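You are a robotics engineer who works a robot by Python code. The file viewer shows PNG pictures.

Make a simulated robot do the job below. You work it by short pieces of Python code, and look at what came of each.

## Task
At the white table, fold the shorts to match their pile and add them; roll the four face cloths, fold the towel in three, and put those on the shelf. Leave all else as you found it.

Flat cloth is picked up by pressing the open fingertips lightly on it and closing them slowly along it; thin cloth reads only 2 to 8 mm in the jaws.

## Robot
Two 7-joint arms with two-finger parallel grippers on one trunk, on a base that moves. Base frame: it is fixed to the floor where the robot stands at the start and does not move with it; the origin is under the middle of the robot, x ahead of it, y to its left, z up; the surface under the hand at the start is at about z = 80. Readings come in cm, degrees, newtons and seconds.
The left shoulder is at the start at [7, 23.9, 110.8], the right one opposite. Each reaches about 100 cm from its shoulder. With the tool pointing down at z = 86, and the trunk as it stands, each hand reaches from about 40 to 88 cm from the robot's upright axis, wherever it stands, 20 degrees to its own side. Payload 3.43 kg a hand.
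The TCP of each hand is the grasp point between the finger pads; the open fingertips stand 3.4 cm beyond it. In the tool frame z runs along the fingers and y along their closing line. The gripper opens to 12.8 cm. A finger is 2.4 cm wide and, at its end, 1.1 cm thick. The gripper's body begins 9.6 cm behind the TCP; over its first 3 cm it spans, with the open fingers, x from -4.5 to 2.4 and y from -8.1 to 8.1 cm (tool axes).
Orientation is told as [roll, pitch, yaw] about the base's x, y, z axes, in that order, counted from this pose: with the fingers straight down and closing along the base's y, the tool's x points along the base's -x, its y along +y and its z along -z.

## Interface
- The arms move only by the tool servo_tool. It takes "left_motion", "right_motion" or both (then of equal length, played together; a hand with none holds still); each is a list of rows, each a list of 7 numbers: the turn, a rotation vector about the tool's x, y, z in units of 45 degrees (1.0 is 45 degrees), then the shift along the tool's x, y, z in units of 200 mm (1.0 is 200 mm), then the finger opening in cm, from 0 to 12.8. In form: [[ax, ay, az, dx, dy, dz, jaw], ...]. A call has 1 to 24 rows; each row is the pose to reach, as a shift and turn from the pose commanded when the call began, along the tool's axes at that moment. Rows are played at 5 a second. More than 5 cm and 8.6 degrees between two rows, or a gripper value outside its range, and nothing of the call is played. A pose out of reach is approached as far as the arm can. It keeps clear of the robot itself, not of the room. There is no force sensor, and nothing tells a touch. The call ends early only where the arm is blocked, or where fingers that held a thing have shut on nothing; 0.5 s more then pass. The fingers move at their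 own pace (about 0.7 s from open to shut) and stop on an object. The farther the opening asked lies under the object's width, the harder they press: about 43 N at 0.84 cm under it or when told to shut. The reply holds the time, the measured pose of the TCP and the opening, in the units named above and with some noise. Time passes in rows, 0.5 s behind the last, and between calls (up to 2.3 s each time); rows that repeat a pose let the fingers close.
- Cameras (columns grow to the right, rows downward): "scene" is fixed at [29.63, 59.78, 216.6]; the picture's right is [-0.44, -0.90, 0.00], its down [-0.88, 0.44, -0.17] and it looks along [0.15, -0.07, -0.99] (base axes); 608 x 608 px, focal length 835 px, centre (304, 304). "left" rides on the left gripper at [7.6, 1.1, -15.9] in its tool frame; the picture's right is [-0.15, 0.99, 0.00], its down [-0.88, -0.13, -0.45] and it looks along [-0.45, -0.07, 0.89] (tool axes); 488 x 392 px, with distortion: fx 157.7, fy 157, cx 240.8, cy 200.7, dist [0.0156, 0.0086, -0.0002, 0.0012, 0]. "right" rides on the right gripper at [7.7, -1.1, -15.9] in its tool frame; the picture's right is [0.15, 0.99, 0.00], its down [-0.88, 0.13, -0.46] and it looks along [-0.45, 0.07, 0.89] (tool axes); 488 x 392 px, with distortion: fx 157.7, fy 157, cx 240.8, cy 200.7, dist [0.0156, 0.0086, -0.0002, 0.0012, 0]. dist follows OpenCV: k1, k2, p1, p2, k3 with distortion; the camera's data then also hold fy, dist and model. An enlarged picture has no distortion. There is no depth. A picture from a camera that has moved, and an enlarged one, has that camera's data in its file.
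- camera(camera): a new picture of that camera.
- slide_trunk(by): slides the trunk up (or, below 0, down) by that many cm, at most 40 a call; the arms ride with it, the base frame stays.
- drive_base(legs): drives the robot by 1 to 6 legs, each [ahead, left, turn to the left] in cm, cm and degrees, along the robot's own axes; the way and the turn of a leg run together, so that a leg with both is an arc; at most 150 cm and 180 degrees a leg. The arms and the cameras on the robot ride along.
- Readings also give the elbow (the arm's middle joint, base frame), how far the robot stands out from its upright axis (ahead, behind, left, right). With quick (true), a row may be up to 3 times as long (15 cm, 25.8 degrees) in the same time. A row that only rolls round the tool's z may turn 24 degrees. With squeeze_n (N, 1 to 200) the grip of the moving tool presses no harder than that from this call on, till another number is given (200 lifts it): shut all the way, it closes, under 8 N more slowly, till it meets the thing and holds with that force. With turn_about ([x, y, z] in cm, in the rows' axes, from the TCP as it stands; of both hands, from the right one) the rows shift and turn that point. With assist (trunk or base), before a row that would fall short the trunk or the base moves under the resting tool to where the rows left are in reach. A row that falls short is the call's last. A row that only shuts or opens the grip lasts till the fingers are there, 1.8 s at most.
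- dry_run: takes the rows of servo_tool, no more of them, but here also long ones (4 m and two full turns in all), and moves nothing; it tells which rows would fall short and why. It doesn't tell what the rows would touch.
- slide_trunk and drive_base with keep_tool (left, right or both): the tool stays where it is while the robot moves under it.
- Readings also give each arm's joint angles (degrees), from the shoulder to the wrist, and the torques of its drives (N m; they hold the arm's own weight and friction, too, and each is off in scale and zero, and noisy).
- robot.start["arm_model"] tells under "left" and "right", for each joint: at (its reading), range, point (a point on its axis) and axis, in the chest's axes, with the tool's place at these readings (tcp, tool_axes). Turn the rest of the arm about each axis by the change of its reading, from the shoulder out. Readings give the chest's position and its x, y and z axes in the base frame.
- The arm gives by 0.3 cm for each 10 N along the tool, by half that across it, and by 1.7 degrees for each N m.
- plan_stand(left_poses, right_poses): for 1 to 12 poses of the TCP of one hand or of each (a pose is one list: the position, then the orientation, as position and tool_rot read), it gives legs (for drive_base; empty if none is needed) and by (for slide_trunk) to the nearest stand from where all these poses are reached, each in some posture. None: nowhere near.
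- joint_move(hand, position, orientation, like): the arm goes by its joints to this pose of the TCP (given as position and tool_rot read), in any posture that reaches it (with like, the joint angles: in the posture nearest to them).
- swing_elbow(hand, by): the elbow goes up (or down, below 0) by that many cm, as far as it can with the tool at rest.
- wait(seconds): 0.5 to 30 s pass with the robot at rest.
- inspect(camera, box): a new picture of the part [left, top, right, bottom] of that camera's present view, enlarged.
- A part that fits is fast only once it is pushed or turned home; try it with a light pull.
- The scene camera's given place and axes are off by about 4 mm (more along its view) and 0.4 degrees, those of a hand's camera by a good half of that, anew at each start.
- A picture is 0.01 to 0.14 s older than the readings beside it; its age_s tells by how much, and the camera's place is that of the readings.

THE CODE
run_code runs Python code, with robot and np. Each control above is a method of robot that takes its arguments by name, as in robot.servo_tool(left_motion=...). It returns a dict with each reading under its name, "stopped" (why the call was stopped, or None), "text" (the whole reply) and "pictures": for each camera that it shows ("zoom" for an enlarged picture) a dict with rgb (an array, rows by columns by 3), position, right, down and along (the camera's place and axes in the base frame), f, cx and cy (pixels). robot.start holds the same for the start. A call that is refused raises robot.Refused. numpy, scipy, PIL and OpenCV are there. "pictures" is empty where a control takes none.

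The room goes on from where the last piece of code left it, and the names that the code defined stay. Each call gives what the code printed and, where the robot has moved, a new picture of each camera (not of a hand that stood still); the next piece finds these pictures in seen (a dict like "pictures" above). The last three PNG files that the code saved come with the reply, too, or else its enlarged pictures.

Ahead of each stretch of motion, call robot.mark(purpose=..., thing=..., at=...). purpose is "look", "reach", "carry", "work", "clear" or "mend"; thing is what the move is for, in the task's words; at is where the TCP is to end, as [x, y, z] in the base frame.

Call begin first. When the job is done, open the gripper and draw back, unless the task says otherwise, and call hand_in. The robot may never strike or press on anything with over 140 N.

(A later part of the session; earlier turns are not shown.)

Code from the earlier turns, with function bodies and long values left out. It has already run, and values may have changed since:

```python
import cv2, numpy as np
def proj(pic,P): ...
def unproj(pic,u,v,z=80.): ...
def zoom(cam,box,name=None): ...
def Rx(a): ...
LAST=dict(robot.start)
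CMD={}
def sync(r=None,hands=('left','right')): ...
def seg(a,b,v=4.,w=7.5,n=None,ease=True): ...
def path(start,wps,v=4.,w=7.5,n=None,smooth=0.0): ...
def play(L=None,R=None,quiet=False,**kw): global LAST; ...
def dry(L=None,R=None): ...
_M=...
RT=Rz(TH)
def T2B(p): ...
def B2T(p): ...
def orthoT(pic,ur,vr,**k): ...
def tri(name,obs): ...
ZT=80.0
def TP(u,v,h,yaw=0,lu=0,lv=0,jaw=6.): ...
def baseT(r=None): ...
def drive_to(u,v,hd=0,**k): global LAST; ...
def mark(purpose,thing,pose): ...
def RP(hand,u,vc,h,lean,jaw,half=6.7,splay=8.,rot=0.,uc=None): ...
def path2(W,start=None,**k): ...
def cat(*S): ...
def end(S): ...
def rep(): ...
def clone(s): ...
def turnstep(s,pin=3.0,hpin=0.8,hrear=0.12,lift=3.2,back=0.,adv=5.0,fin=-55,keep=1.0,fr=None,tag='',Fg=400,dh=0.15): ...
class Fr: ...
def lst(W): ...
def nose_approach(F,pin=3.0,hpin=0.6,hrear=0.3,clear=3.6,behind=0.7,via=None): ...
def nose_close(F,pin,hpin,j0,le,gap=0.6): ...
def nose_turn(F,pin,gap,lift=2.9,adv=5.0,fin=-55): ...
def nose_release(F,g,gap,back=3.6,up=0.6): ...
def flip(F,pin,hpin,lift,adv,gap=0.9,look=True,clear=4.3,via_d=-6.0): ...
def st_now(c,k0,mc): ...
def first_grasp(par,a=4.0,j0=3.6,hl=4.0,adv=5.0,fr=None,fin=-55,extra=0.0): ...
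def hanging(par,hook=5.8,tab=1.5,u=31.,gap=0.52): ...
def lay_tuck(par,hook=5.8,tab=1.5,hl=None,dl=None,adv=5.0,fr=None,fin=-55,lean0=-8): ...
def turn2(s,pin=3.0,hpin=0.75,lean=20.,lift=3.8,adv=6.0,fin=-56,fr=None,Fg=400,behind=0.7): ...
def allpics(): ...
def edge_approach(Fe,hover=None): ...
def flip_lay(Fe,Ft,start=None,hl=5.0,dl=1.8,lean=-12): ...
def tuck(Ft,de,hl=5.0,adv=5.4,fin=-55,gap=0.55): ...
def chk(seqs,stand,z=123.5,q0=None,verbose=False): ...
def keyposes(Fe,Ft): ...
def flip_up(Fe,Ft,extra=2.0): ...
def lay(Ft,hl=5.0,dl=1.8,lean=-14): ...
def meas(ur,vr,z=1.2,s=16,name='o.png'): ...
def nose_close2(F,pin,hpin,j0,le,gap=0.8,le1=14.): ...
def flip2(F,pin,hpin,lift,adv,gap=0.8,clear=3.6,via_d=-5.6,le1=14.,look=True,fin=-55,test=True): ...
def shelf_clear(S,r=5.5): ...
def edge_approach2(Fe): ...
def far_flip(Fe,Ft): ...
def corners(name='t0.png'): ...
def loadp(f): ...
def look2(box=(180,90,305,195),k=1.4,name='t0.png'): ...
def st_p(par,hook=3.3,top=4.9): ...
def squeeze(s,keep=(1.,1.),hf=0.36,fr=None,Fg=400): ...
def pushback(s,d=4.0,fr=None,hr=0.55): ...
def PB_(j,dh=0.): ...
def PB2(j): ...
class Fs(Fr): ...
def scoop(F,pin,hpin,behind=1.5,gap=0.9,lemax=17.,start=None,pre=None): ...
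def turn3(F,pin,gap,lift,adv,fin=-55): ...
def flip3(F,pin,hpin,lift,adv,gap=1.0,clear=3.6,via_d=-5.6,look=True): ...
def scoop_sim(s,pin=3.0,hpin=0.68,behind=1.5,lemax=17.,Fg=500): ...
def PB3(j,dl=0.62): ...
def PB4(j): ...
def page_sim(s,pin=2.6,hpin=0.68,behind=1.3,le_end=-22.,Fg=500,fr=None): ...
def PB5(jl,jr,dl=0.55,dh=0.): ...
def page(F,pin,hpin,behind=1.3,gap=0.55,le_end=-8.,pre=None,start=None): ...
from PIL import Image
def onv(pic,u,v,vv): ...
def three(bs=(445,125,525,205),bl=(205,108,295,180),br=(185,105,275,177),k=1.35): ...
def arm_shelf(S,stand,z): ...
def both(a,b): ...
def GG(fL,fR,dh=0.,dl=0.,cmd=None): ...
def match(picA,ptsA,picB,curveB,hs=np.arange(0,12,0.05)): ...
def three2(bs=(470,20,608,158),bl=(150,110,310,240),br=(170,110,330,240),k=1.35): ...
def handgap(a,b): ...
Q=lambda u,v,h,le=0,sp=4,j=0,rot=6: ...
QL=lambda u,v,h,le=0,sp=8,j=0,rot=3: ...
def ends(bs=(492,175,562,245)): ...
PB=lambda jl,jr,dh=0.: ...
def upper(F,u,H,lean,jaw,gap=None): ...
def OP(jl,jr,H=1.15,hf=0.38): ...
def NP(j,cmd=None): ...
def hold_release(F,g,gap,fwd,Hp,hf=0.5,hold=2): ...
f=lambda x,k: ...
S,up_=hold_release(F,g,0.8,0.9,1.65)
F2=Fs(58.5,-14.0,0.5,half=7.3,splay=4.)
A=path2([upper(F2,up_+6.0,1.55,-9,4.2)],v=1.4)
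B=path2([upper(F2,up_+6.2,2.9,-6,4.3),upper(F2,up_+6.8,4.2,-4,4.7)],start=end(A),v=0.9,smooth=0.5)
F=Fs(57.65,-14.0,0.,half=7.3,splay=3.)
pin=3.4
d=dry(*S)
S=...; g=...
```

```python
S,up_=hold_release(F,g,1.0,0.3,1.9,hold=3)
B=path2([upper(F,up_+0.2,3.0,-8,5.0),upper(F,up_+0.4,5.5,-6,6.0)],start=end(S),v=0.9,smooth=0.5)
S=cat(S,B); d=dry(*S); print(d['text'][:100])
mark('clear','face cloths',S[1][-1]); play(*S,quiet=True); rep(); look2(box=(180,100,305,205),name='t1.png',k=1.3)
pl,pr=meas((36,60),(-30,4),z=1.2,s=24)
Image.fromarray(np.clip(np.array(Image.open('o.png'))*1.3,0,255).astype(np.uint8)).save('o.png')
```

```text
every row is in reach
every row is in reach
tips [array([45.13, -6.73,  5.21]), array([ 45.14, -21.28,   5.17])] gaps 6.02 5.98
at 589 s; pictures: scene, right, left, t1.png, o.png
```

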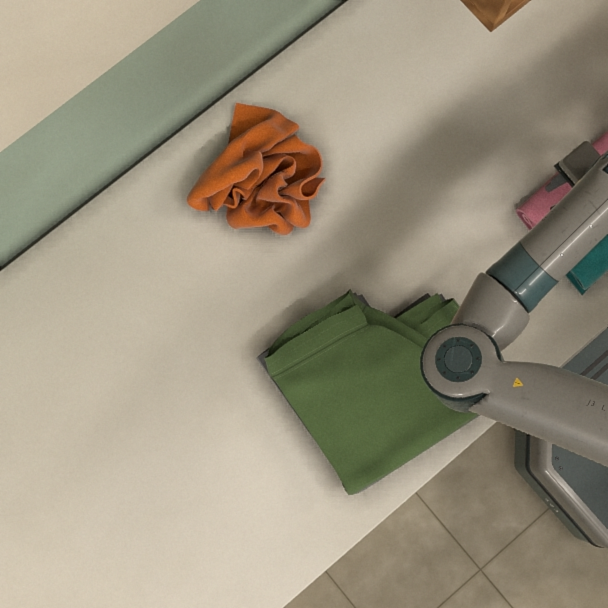

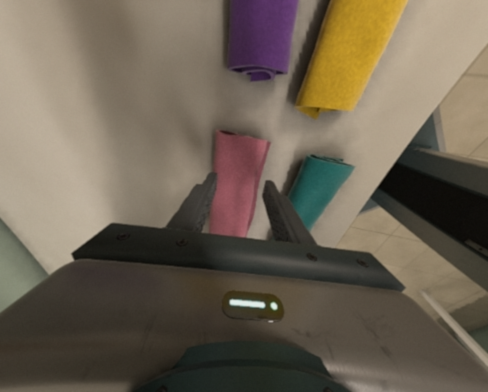

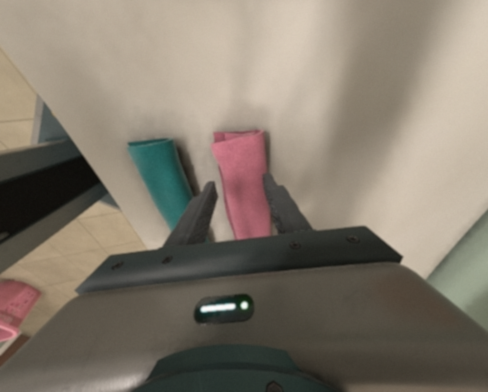

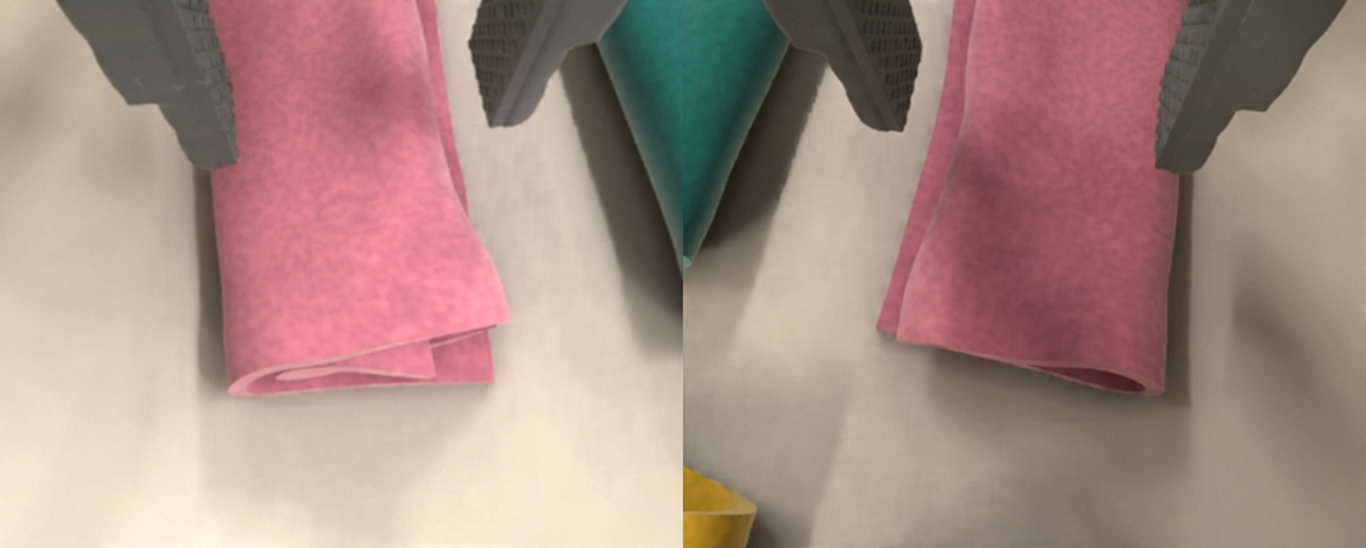

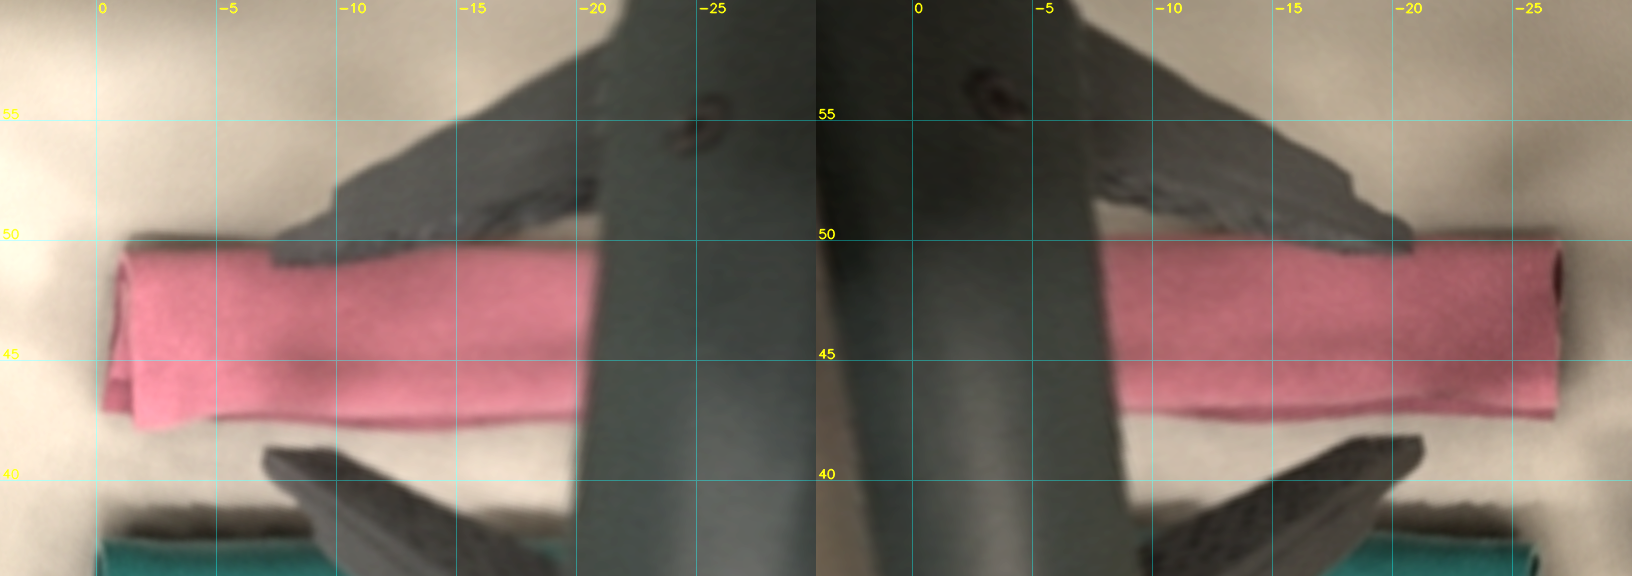

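```python
zt=zoom('scene',(180,92,335,247)); Image.fromarray(np.clip(zt['rgb']*1.5,0,255).astype(np.uint8)).resize((1216,1216),Image.LANCZOS).save('t0.png')
o=orthoT(zt,(64,98),(10,46),z=ZT+2,s=30,grid=5); Image.fromarray(np.clip(o*1.5,0,255).astype(np.uint8)).save('o.png')
```

```text
at 589 s; pictures: t0.png, o.png
```

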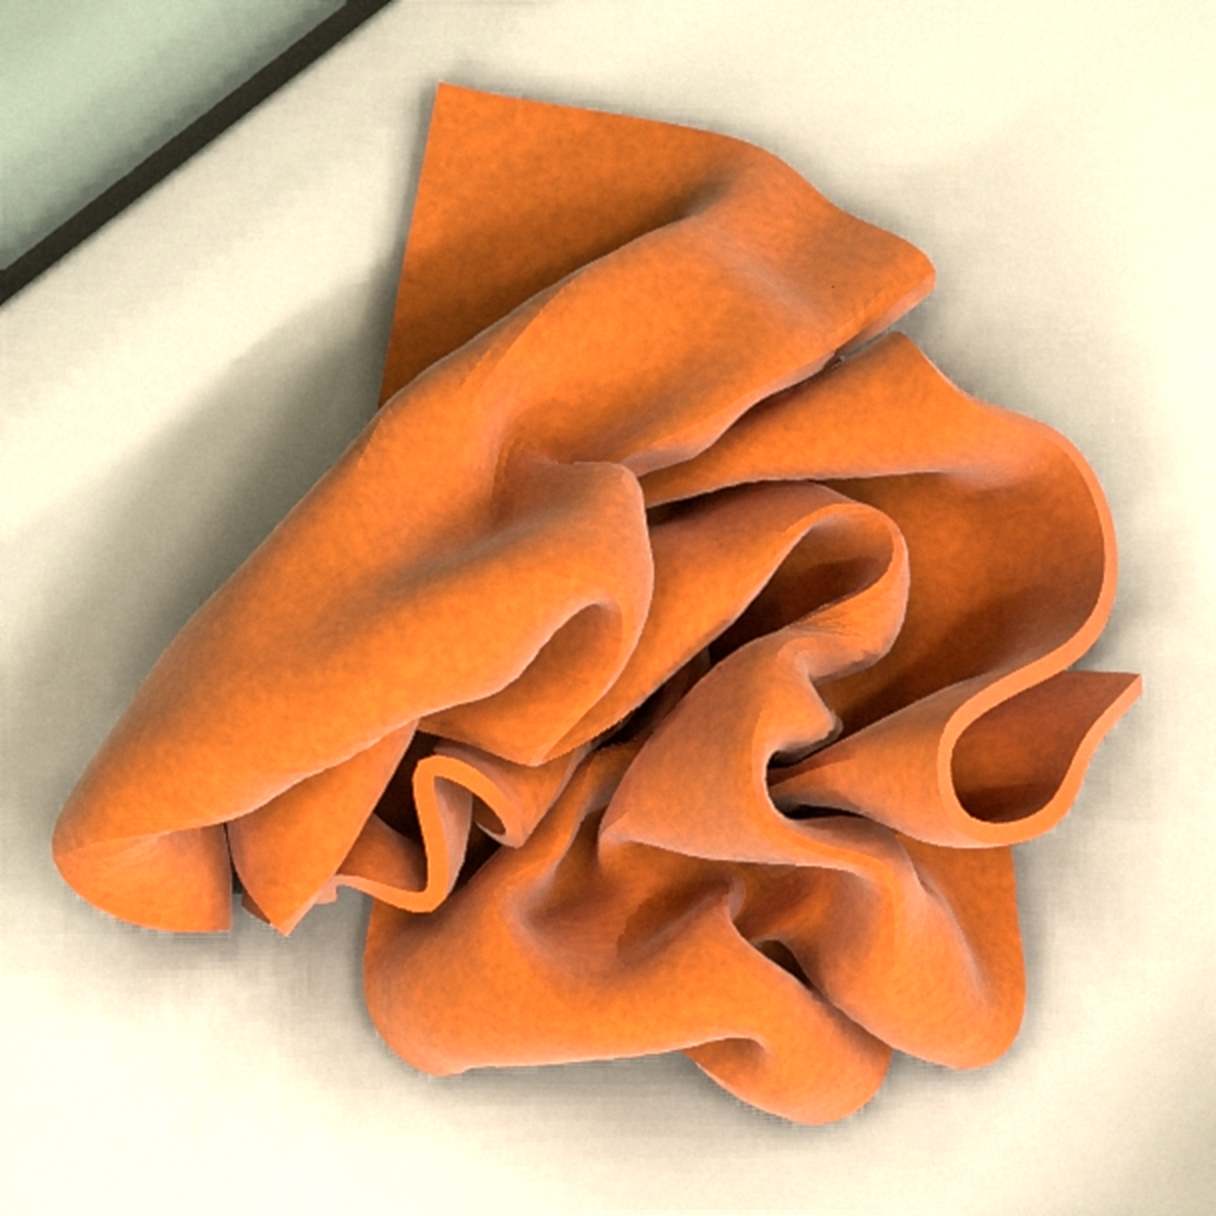

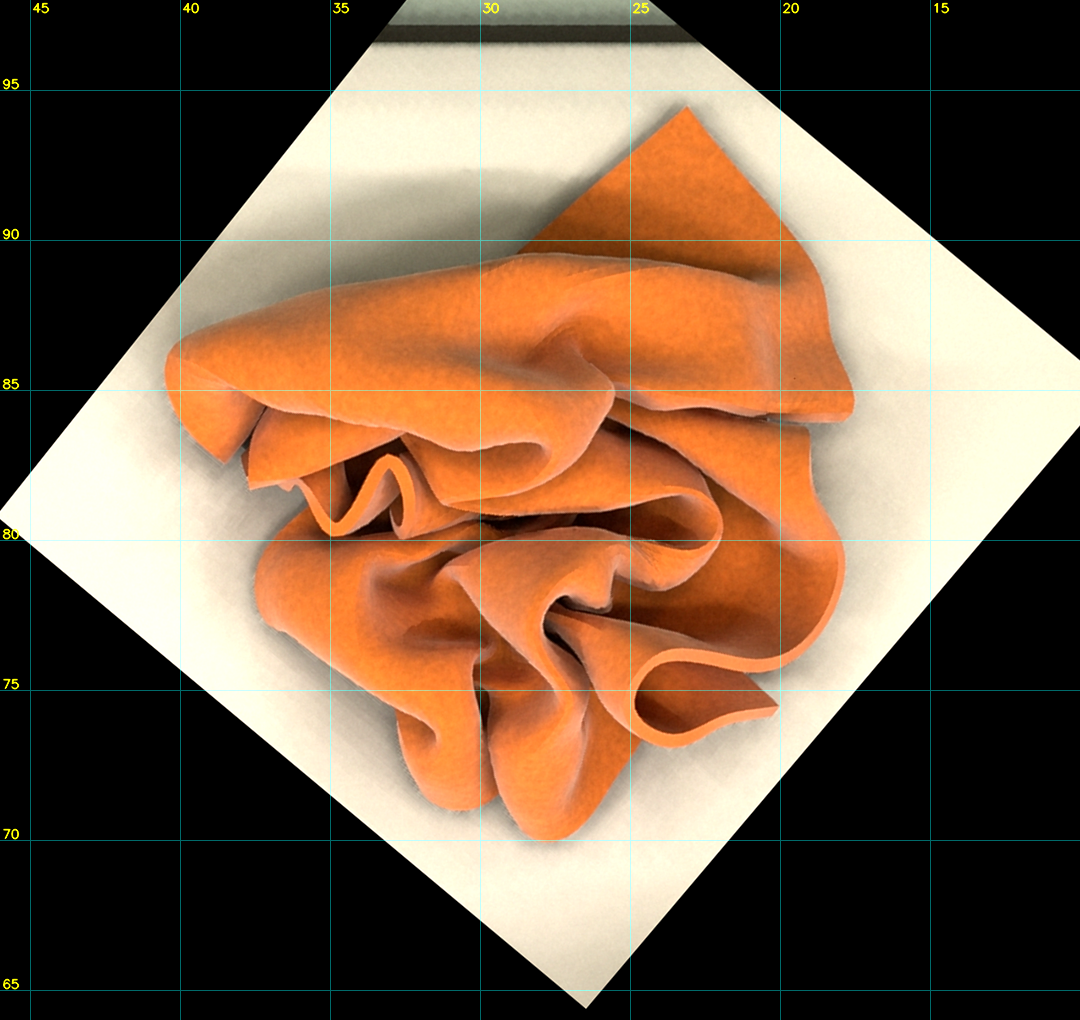

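```python
sync(); rep(); print(np.round(baseT(),1), {k:v for k,v in LAST.items() if 'stands' in k or 'chest' in k})
print(_M['left']['rng'].tolist())
A_=TP(91.3,23.2,0.17,0,-10,6,4.6); B_=RP('right',74,21.8,4,-45,4,half=0,splay=8)
pre=(TP(84,25,16,0,-14,8,4.6),RP('right',68,19,15,-35,4,half=0,splay=10))
for st in ((13,22,0),(13,26,0),(11,22,0)):
    chk([pre,(A_,B_)],st,z=123.5,verbose=(st==(13,22,0)))
print(handgap(A_,B_))
```

```text
tips [array([45.13, -6.73,  5.21]), array([ 45.14, -21.28,   5.17])] gaps 6.02 5.98
[ -6.4 -12.9   0. ] {'stands out': [57.0, 30.0, 49.0, 51.0], 'chest position': [-2.86, -14.07, 123.49], 'chest axes': [[0.9713, 0.2379, -0.0041], [-0.2379, 0.9713, 0.0001], [0.004, 0.0009, 1.0]]}
[[-66.0, 170.0], [-23.0, 147.0], [-147.0, 147.0], [2.0, 144.0], [-164.0, 164.0], [-115.0, 115.0], [-172.0, 172.0]]
left 0 [84. 25. 16.] [ 77.  20. -73.  87.  68. -89.  63.] 0.0 [ 60.  57. 116.]
left 1 [91.3 23.2  0.2] [ 70.   6. -77.  51.  65. -75.  44.] 0.0 [ 60.  47. 110.]
right 0 [68. 19. 15.] [ 79.  27. -91. 133.  43. -90.  11.] 0.0 [ 58. -19. 116.]
right 1 [74.  21.8  4. ] [ 66.  23. -97. 118.  17. -85.   8.] 0.0 [ 57. -16. 107.]
(13, 22, 0) 123.5 l worst (0.0, 1) marg (26, 6, 0) elb [ 60.  47. 110.] [ 60.  57. 116.] | r worst (0.0, 1) marg (11, 4, 0) elb [ 57. -19. 107.] [ 58. -16. 116.]
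(13, 26, 0) 123.5 l worst (0.0, 1) marg (24, 2, 1) elb [ 60.  47. 110.] [ 61.  58. 116.] | r worst (0.0, 1) marg (9, 4, 0) elb [ 55. -19. 106.] [ 56. -16. 115.]
(11, 22, 0) 123.5 l worst (0.0, 1) marg (25, 2, 1) elb [ 59.  44. 111.] [ 59.  56. 116.] | r worst (0.0, 1) marg (14, 4, 0) elb [ 55. -19. 106.] [ 56. -16. 116.]
12.2
at 589 s; pictures: none, as the robot has not moved
```

```python
S=path2([(RP('left',44,-3.5,15,-15,5,half=0,splay=8),RP('right',44,-21,15,-25,4.5,half=0,splay=8))],v=3.5)
mark('reach','towel',A_); play(*S,quiet=True,squeeze_n=40)
drive_to(11,22,0)
pre=(TP(84,26,13,0,-16,8,4.6),RP('right',66,20.5,10.5,-42,4,half=0,splay=9))
L=path(CMD['left'],[TP(72,31,16,-45,-16,10,4.6),pre[0]],v=3.5,w=8,smooth=3); R=path(CMD['right'],[pre[1]],n=len(L))
d=dry(L,R); hg=min(handgap(a,b) for a,b in zip(L,R)); print(d['text'][:100],hg,len(L))
if 'short' not in d['text'] and hg>2: play(L,R); rep()
```

```text
left [51.0, 45.62, 98.17] [15.0, -7.7, -78.4] gap 4.91 err [0. 0. 0.] 0.0 q [74.0, 35.6, -75.5, 132.1, 68.0, -95.0, 0.5] elb [35.1, 79.1, 114.2]
right [54.91, 27.49, 98.0] [-24.9, -7.3, 107.1] gap 4.5 err [0. 0. 0.] 0.0 q [73.2, 33.5, -79.1, 138.3, 55.4, -97.7, 6.6] elb [57.6, -9.3, 113.3]
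t 593.7 base [4.98, 23.67, 13.9] chest [5.51, 24.15, 123.47] stopped None
baseT [10.4 21.8  0.2]
every row is in reach
every row is in reach 5.1 13
left [74.42, 45.29, 96.22] [-8.3, -15.9, 14.9] gap 4.61 err [-0.02 -0.09 -0.02] 0.1 q [70.0, 17.6, -64.4, 85.3, 58.7, -91.3, 58.5] elb [42.1, 68.3, 110.6]
right [57.26, 34.39, 93.01] [-42.3, -6.7, 109.7] gap 4.19 err [ 0.05 -0.1   0.01] 0.1 q [67.1, 24.9, -90.4, 133.2, 24.5, -97.6, 8.1] elb [57.2, -3.3, 107.8]
t 596.9 base [4.99, 23.67, 13.9] chest [5.57, 24.07, 123.47] stopped None
tips [array([83.96, 25.91, 12.98]), array([66.02, 20.39, 10.51])] gaps 4.61 4.19
at 597 s; pictures: scene, right, left
```

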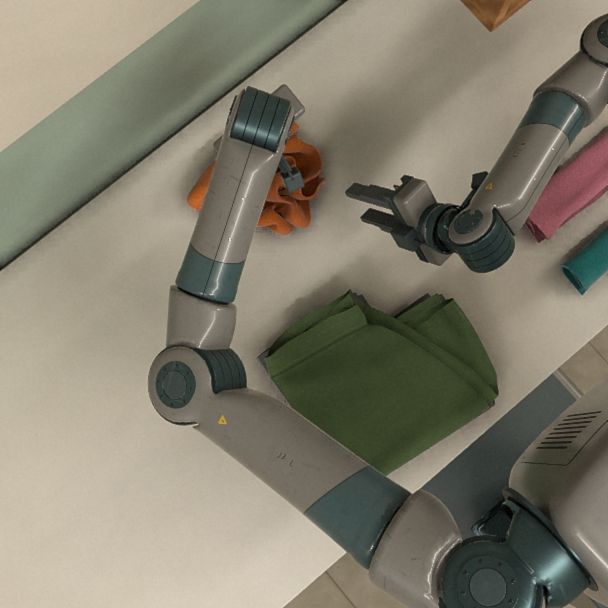

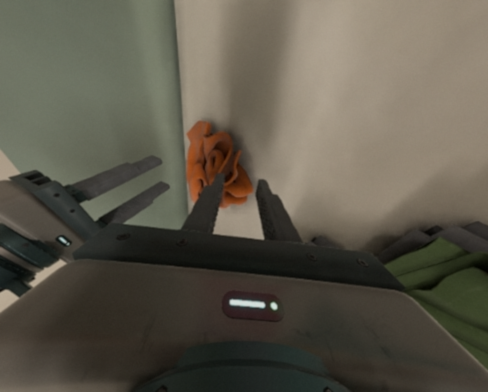

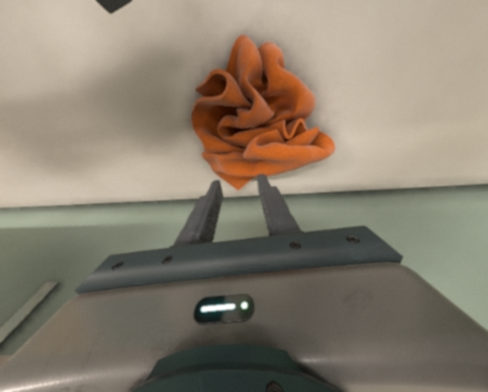

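```python
zl=zoom('left',(170,55,340,195)); zr=zoom('right',(165,112,285,212))
f=lambda z,k:Image.fromarray(np.clip(z['rgb']*k,0,255).astype(np.uint8)).resize((976,784),Image.LANCZOS)
W=Image.new('RGB',(1952,784)); W.paste(f(zl,1.45),(0,0)); W.paste(f(zr,1.8),(976,0)); W.save('t0.png'); print(zl['rgb'].shape,zr['rgb'].shape)
```

```text
(392, 488, 3) (392, 488, 3)
at 597 s; pictures: t0.png
```

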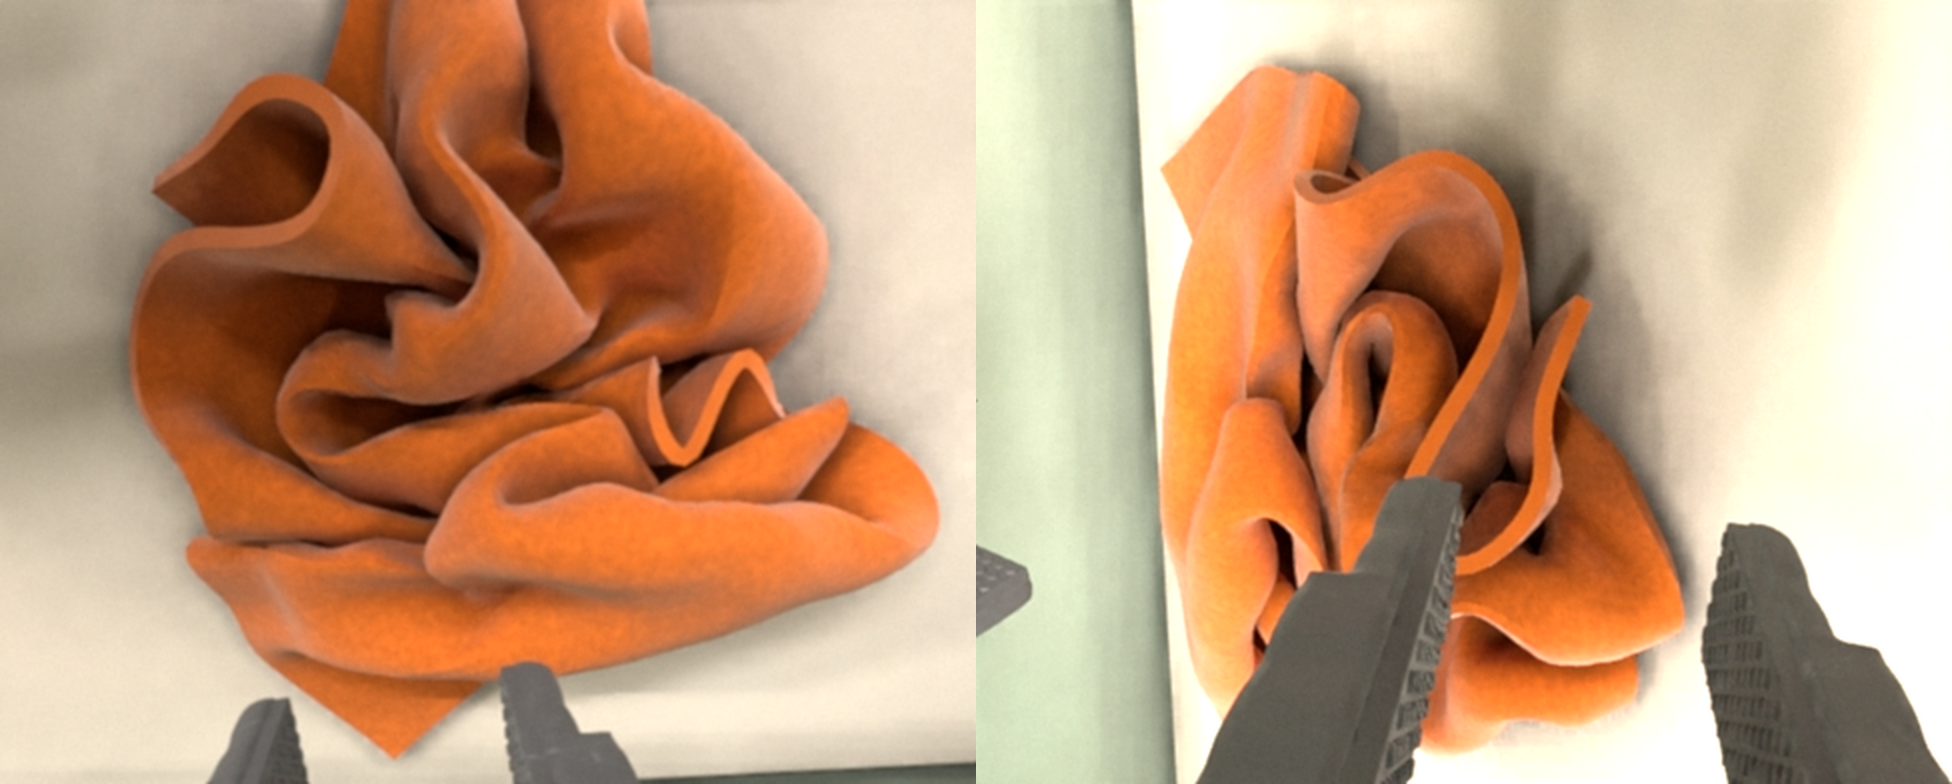

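```python
l=lambda x,y:(zl,x/2,y/2); r_=lambda x,y:(zr,(x-976)/2,y/2); s_=lambda x,y:(zt,x/2,y/2)
Bc=tri('B',[l(154,186),r_(1583,298),s_(1141,683)])
Ac=tri('A',[l(396,758),r_(1162,168),s_(440,83)])
print(np.round(B2T(unproj(zl,396/2,758/2,ZT+0.3)),2),np.round(B2T(unproj(zt,440/2,83/2,ZT+0.3)),2))
rc=[((x-976)/2,y/2) for x,y in [(1583,298),(1560,355),(1545,410),(1543,470),(1530,515),(1500,550),(1465,566)]]
print('B edge',match(zl,[(x/2,y/2) for x,y in [(175,170),(205,150),(235,110),(280,85)]],zr,rc))
rc2=[((x-976)/2,y/2) for x,y in [(1415,470),(1450,410),(1490,340),(1510,270),(1500,205),(1460,160),(1400,165),(1340,195),(1300,185)]]
print('next layer',match(zl,[(x/2,y/2) for x,y in [(290,232),(240,237),(185,240),(148,275),(135,350)]],zr,rc2))
lc=[(x/2,y/2) for x,y in [(190,550),(230,620),(280,662),(400,678),(500,678),(700,645),(900,570)]]
print('far ridge',match(zt,[(x/2,y/2) for x,y in [(690,218),(560,283),(450,355),(380,415)]],zl,lc))
```

```text
B [74.36 19.81 81.92] [0.19 0.22 0.33]
A [95.04 22.48 80.7 ] [0.14 0.28 0.36]
[95.3  22.26 80.3 ] [95.07 22.76 80.3 ]
B edge [[73.89 20.75  3.2   0.27 10.55]
 [73.56 21.8   3.8   0.41 13.75]
 [72.92 22.88  4.35  0.4  11.64]
 [72.53 24.53  6.65  0.13 12.97]]
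next layer [[75.09 23.94  6.   10.36 20.83]
 [75.   22.82  6.15  0.29  7.86]
 [75.1  21.05  4.75  0.26  6.29]
 [75.97 19.21  3.1   0.21 10.54]
 [77.84 17.88  2.45  0.23 18.  ]]
far ridge [[8.775e+01 2.145e+01 4.400e+00 7.600e-01 4.310e+00]
 [8.834e+01 2.452e+01 4.550e+00 1.600e-01 4.410e+00]
 [8.860e+01 2.731e+01 4.550e+00 2.000e-02 4.510e+00]
 [8.862e+01 2.924e+01 4.250e+00 2.200e-01 4.890e+00]]
at 597 s; pictures: none, as the robot has not moved
```

```python
nrm=lambda x:np.array(x,float)/np.linalg.norm(x)
def AP(T,a,n,jaw,hand):
    """tips at T (table frame, h), fingers along a, closing along +-n, camera outboard"""
    a=nrm(a); y=nrm(np.array(n)-a*np.dot(n,a)); x=np.cross(y,a)
    if (x[1]>0)!=(hand=='left'): y=-y; x=-x
    Rr=RT@np.c_[x,y,a]; return (T2B([T[0],T[1],ZT+T[2]])-3.4*Rr[:,2],Rr,jaw)
aB=nrm([0.654,0.364,-0.65]); nB=nrm([0.73,-0.09,0.68]); TB=np.array([74.5,22.7,2.25])-0.2*nB
PBc=lambda back,j:AP(TB-aB*back,aB,nB,j,'right')
PA=lambda h,j:TP(92.2,22.8,h,0,-10,0,j)
L=path(CMD['left'],[TP(91.0,23.0,7.5,0,-12,2,4.6),PA(2.0,4.6)],v=2.0,smooth=1.5); R=path(CMD['right'],[PBc(8,2.4),PBc(4.0,1.9)],n=len(L),smooth=1.0)
d=dry(L+[PA(0.38,4.6)],R+[PBc(0,1.9)]); hg=min(handgap(a,b) for a,b in zip(L,R)); print(d['text'][:200],hg,len(L))
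if 'short' not in d['text'] and hg>2:
    play(L,R,quiet=True); rep()
    zl=zoom('left',(175,110,305,215)); zr=zoom('right',(185,125,295,215))
    W=Image.new('RGB',(1952,784)); W.paste(f(zl,1.45),(0,0)); W.paste(f(zr,1.8),(976,0)); W.save('t0.png')
```

```text
every row is in reach
every row is in reach 13.4 9
tips [array([92.24, 22.82,  2.01]), array([71.69, 21.11,  4.77])] gaps 4.61 1.89
at 600 s; pictures: scene, right, left, t0.png
```

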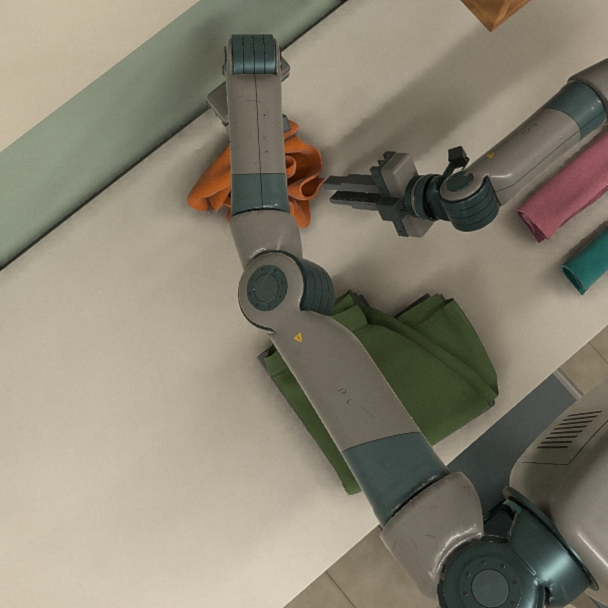

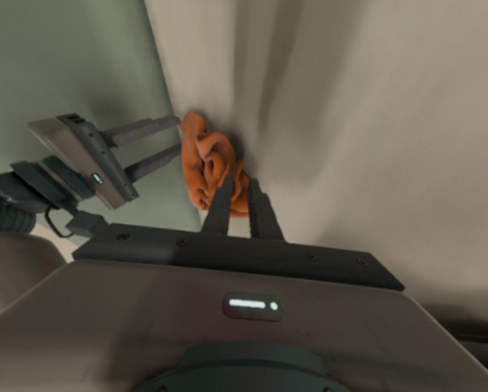

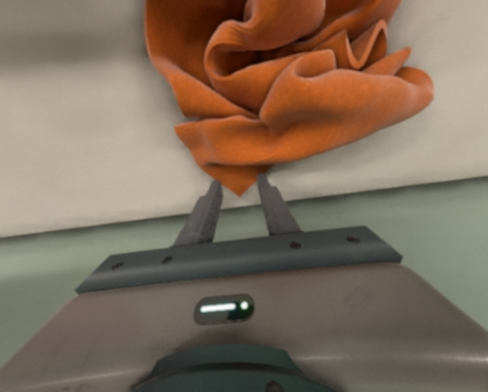

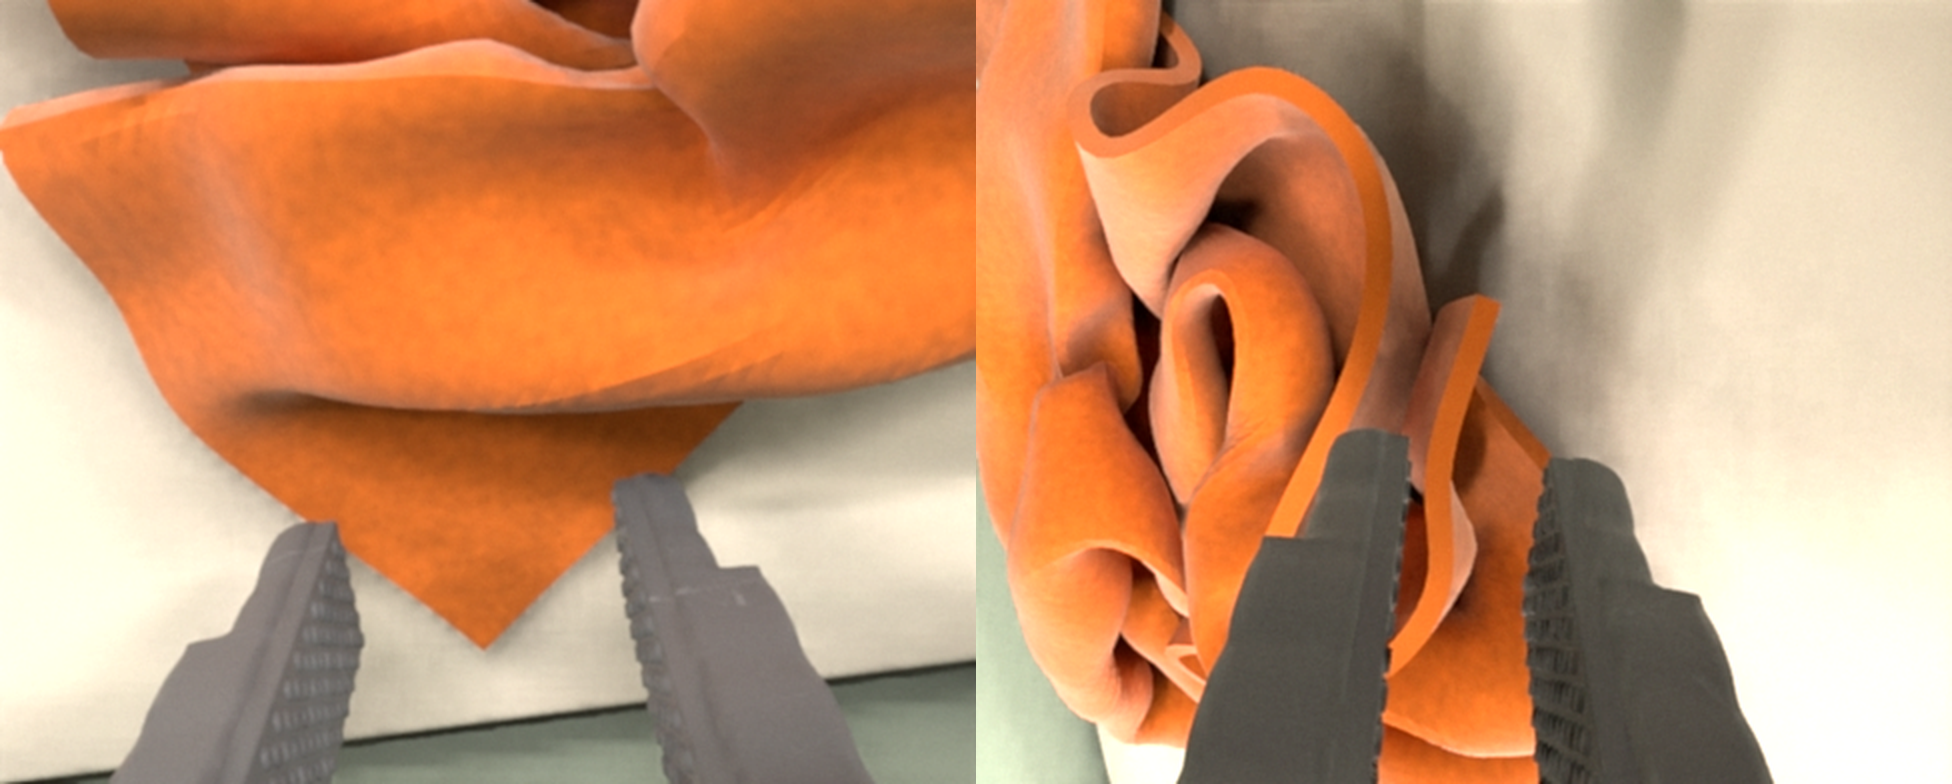

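```python
from PIL import ImageDraw
def fingers(p,th=1.1,z=3.4):
    o=[]
    for s in (1,-1):
        o.append(np.array([p[0]+p[1]@np.array([x,s*y,z]) for x,y in ((-1.2,p[2]/2),(1.2,p[2]/2),(1.2,p[2]/2+th),(-1.2,p[2]/2+th),(-1.2,p[2]/2))]))
    return o
def overlay(z,k,poses):
    im=f(z,k); dr=ImageDraw.Draw(im)
    for p,c in poses:
        for P in fingers(p): dr.line([tuple(q) for q in proj(z,P)*2],fill=c,width=2)
    return im
print(np.round(B2T(unproj(zl,485/2,650/2,ZT+0.35)),2),np.round(B2T(unproj(zl,742/2,403/2,ZT+0.35)),2),np.round(B2T(unproj(zl,230/2,462/2,ZT+0.35)),2))
W=Image.new('RGB',(1952,784)); W.paste(overlay(zl,1.45,[(PA(0.55,4.6),'cyan'),(CMD['left'],'white')]),(0,0)); W.paste(overlay(zr,1.8,[(PBc(0,1.9),'cyan'),(PBc(2,1.9),'blue'),(CMD['right'],'white')]),(976,0)); W.save('t0.png')
```

```text
[95.25 22.28 80.35] [90.66 27.56 80.35] [90.36 18.36 80.35]
at 600 s; pictures: t0.png
```

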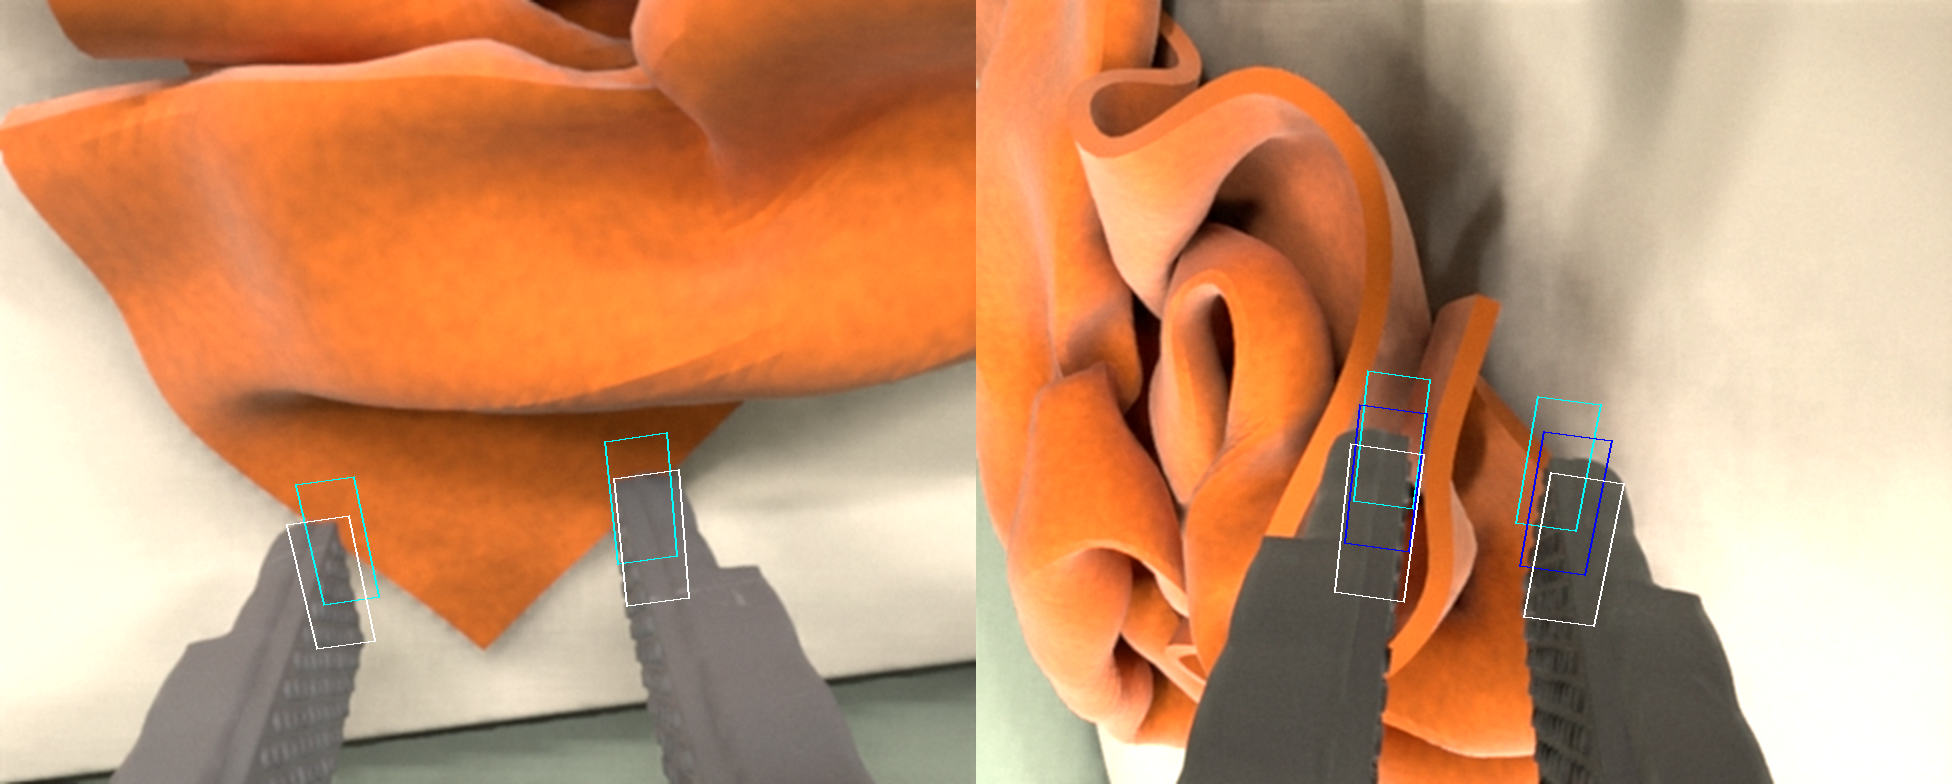

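```python
PA=lambda h,j:TP(91.55,22.6,h,0,-10,0,j)
TB=TB-0.12*nB-0.3*np.array([-0.19,0.93,0.33])+np.array([0,0,0.05])
L=path(CMD['left'],[PA(1.0,4.4)],n=2)+seg(PA(1.0,4.4),PA(0.38,4.4),n=3)
R=path(CMD['right'],[PBc(2.4,1.9),PBc(0,1.9)],n=5)
L+=[PA(0.38,j) for j in (3.9,3.4,2.9,2.4,1.9,1.3,0.65,0,0,0)]
R+=[PBc(0,1.9)]*2+[AP(TB+0.3*nB*t,aB,nB,j,'right') for t,j in ((0.5,1.3),(1,0.65),(1,0))]
play(L,R,quiet=True,squeeze_n=35); rep()
zl=zoom('left',(175,110,305,215)); zr=zoom('right',(185,125,295,215))
W=Image.new('RGB',(1952,784)); W.paste(f(zl,1.45),(0,0)); W.paste(f(zr,1.8),(976,0)); W.save('t0.png')
```

```text
tips [array([91.58, 22.56,  0.61]), array([74.53, 22.31,  2.26])] gaps 0.0 0.29
at 610 s; pictures: scene, right, left, t0.png
```

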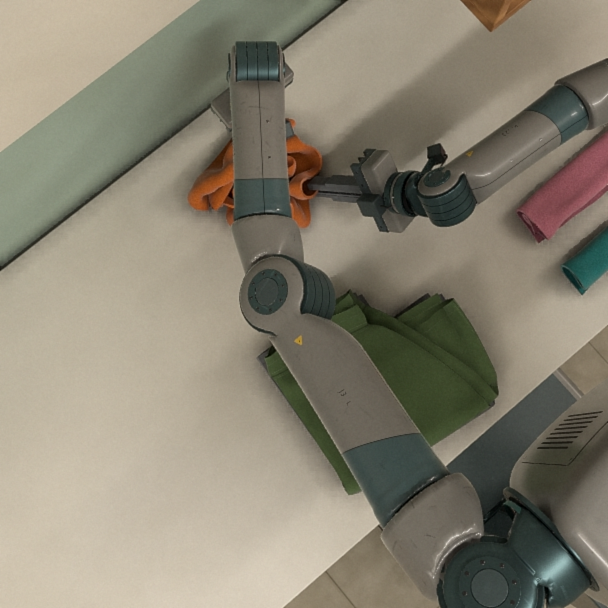

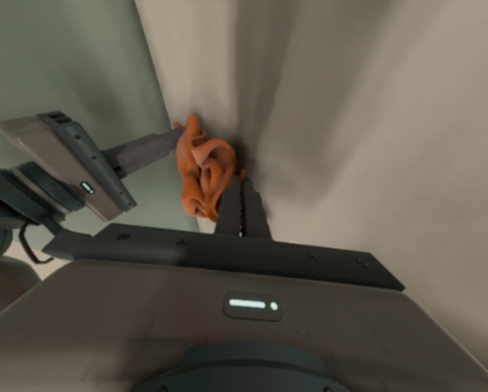

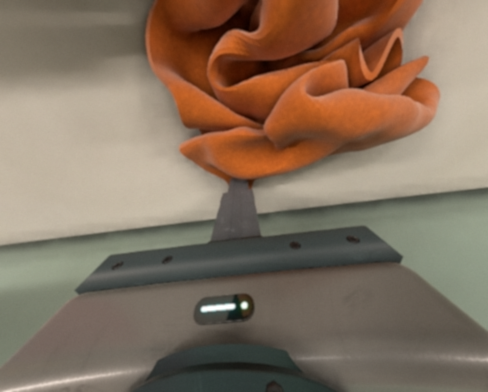

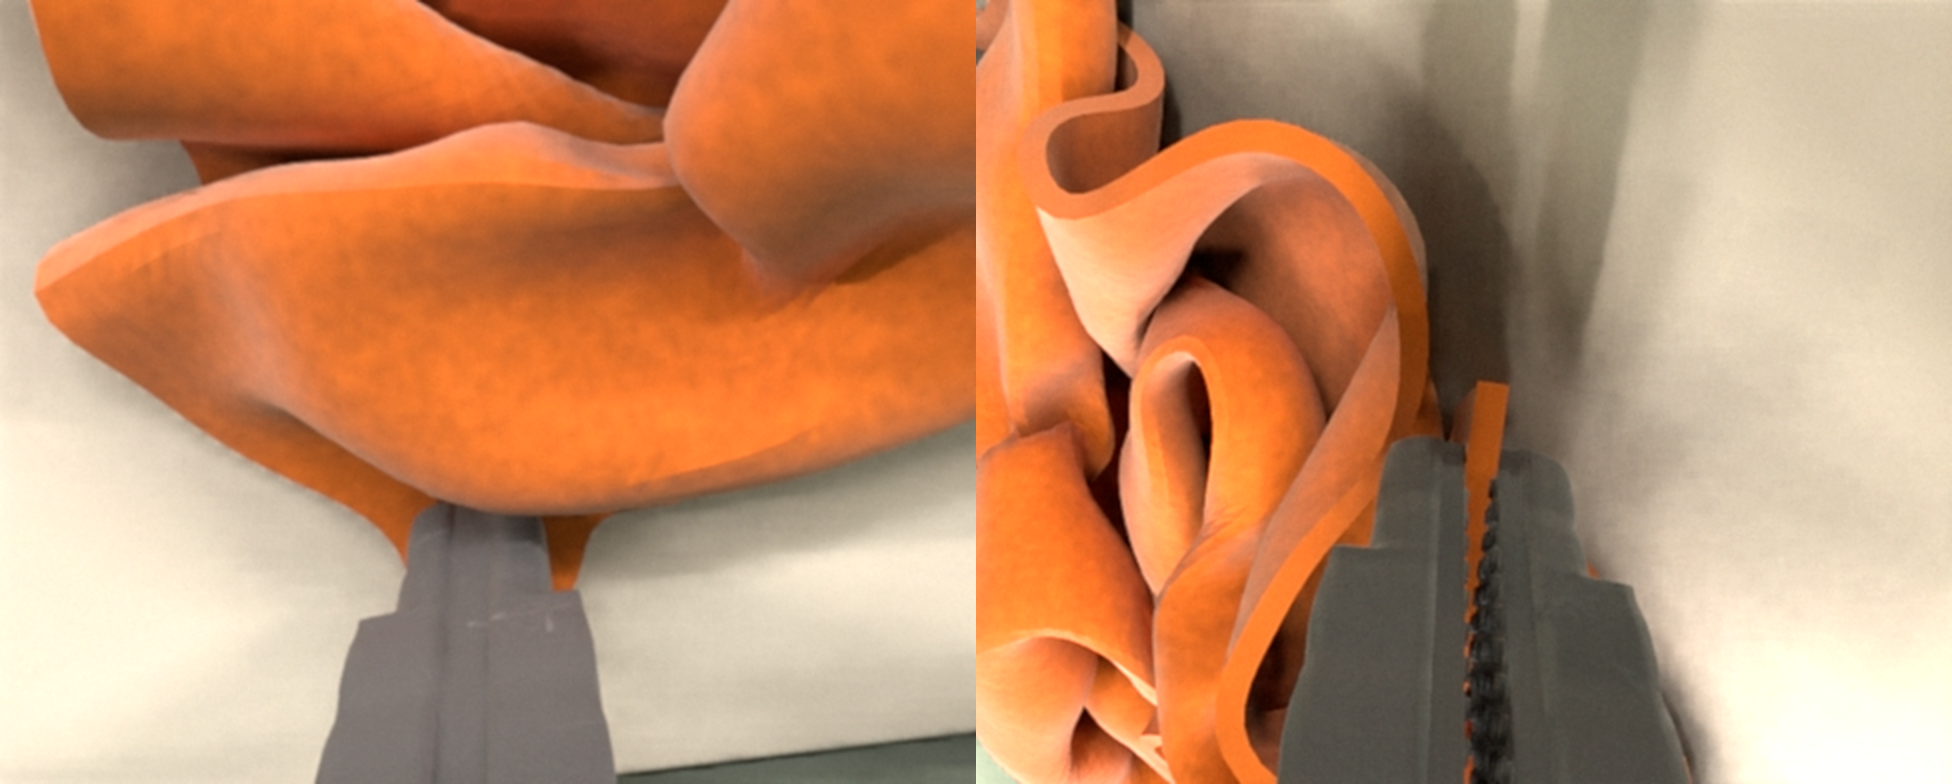

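```python
L=[PA(0.42,j) for j in (1.3,2.4,3.4,4.4)]+[PA(1.3,4.8),PA(2.4,5.2),PA(2.4,5.2)]
mark('mend','towel',L[-1]); play(L,None,quiet=True); rep()
zl=zoom('left',(175,110,305,215)); f(zl,1.45).save('t0.png')
```

```text
tips [array([91.51, 22.65,  2.46]), array([74.53, 22.31,  2.17])] gaps 5.22 0.29
at 612 s; pictures: scene, left, t0.png
```

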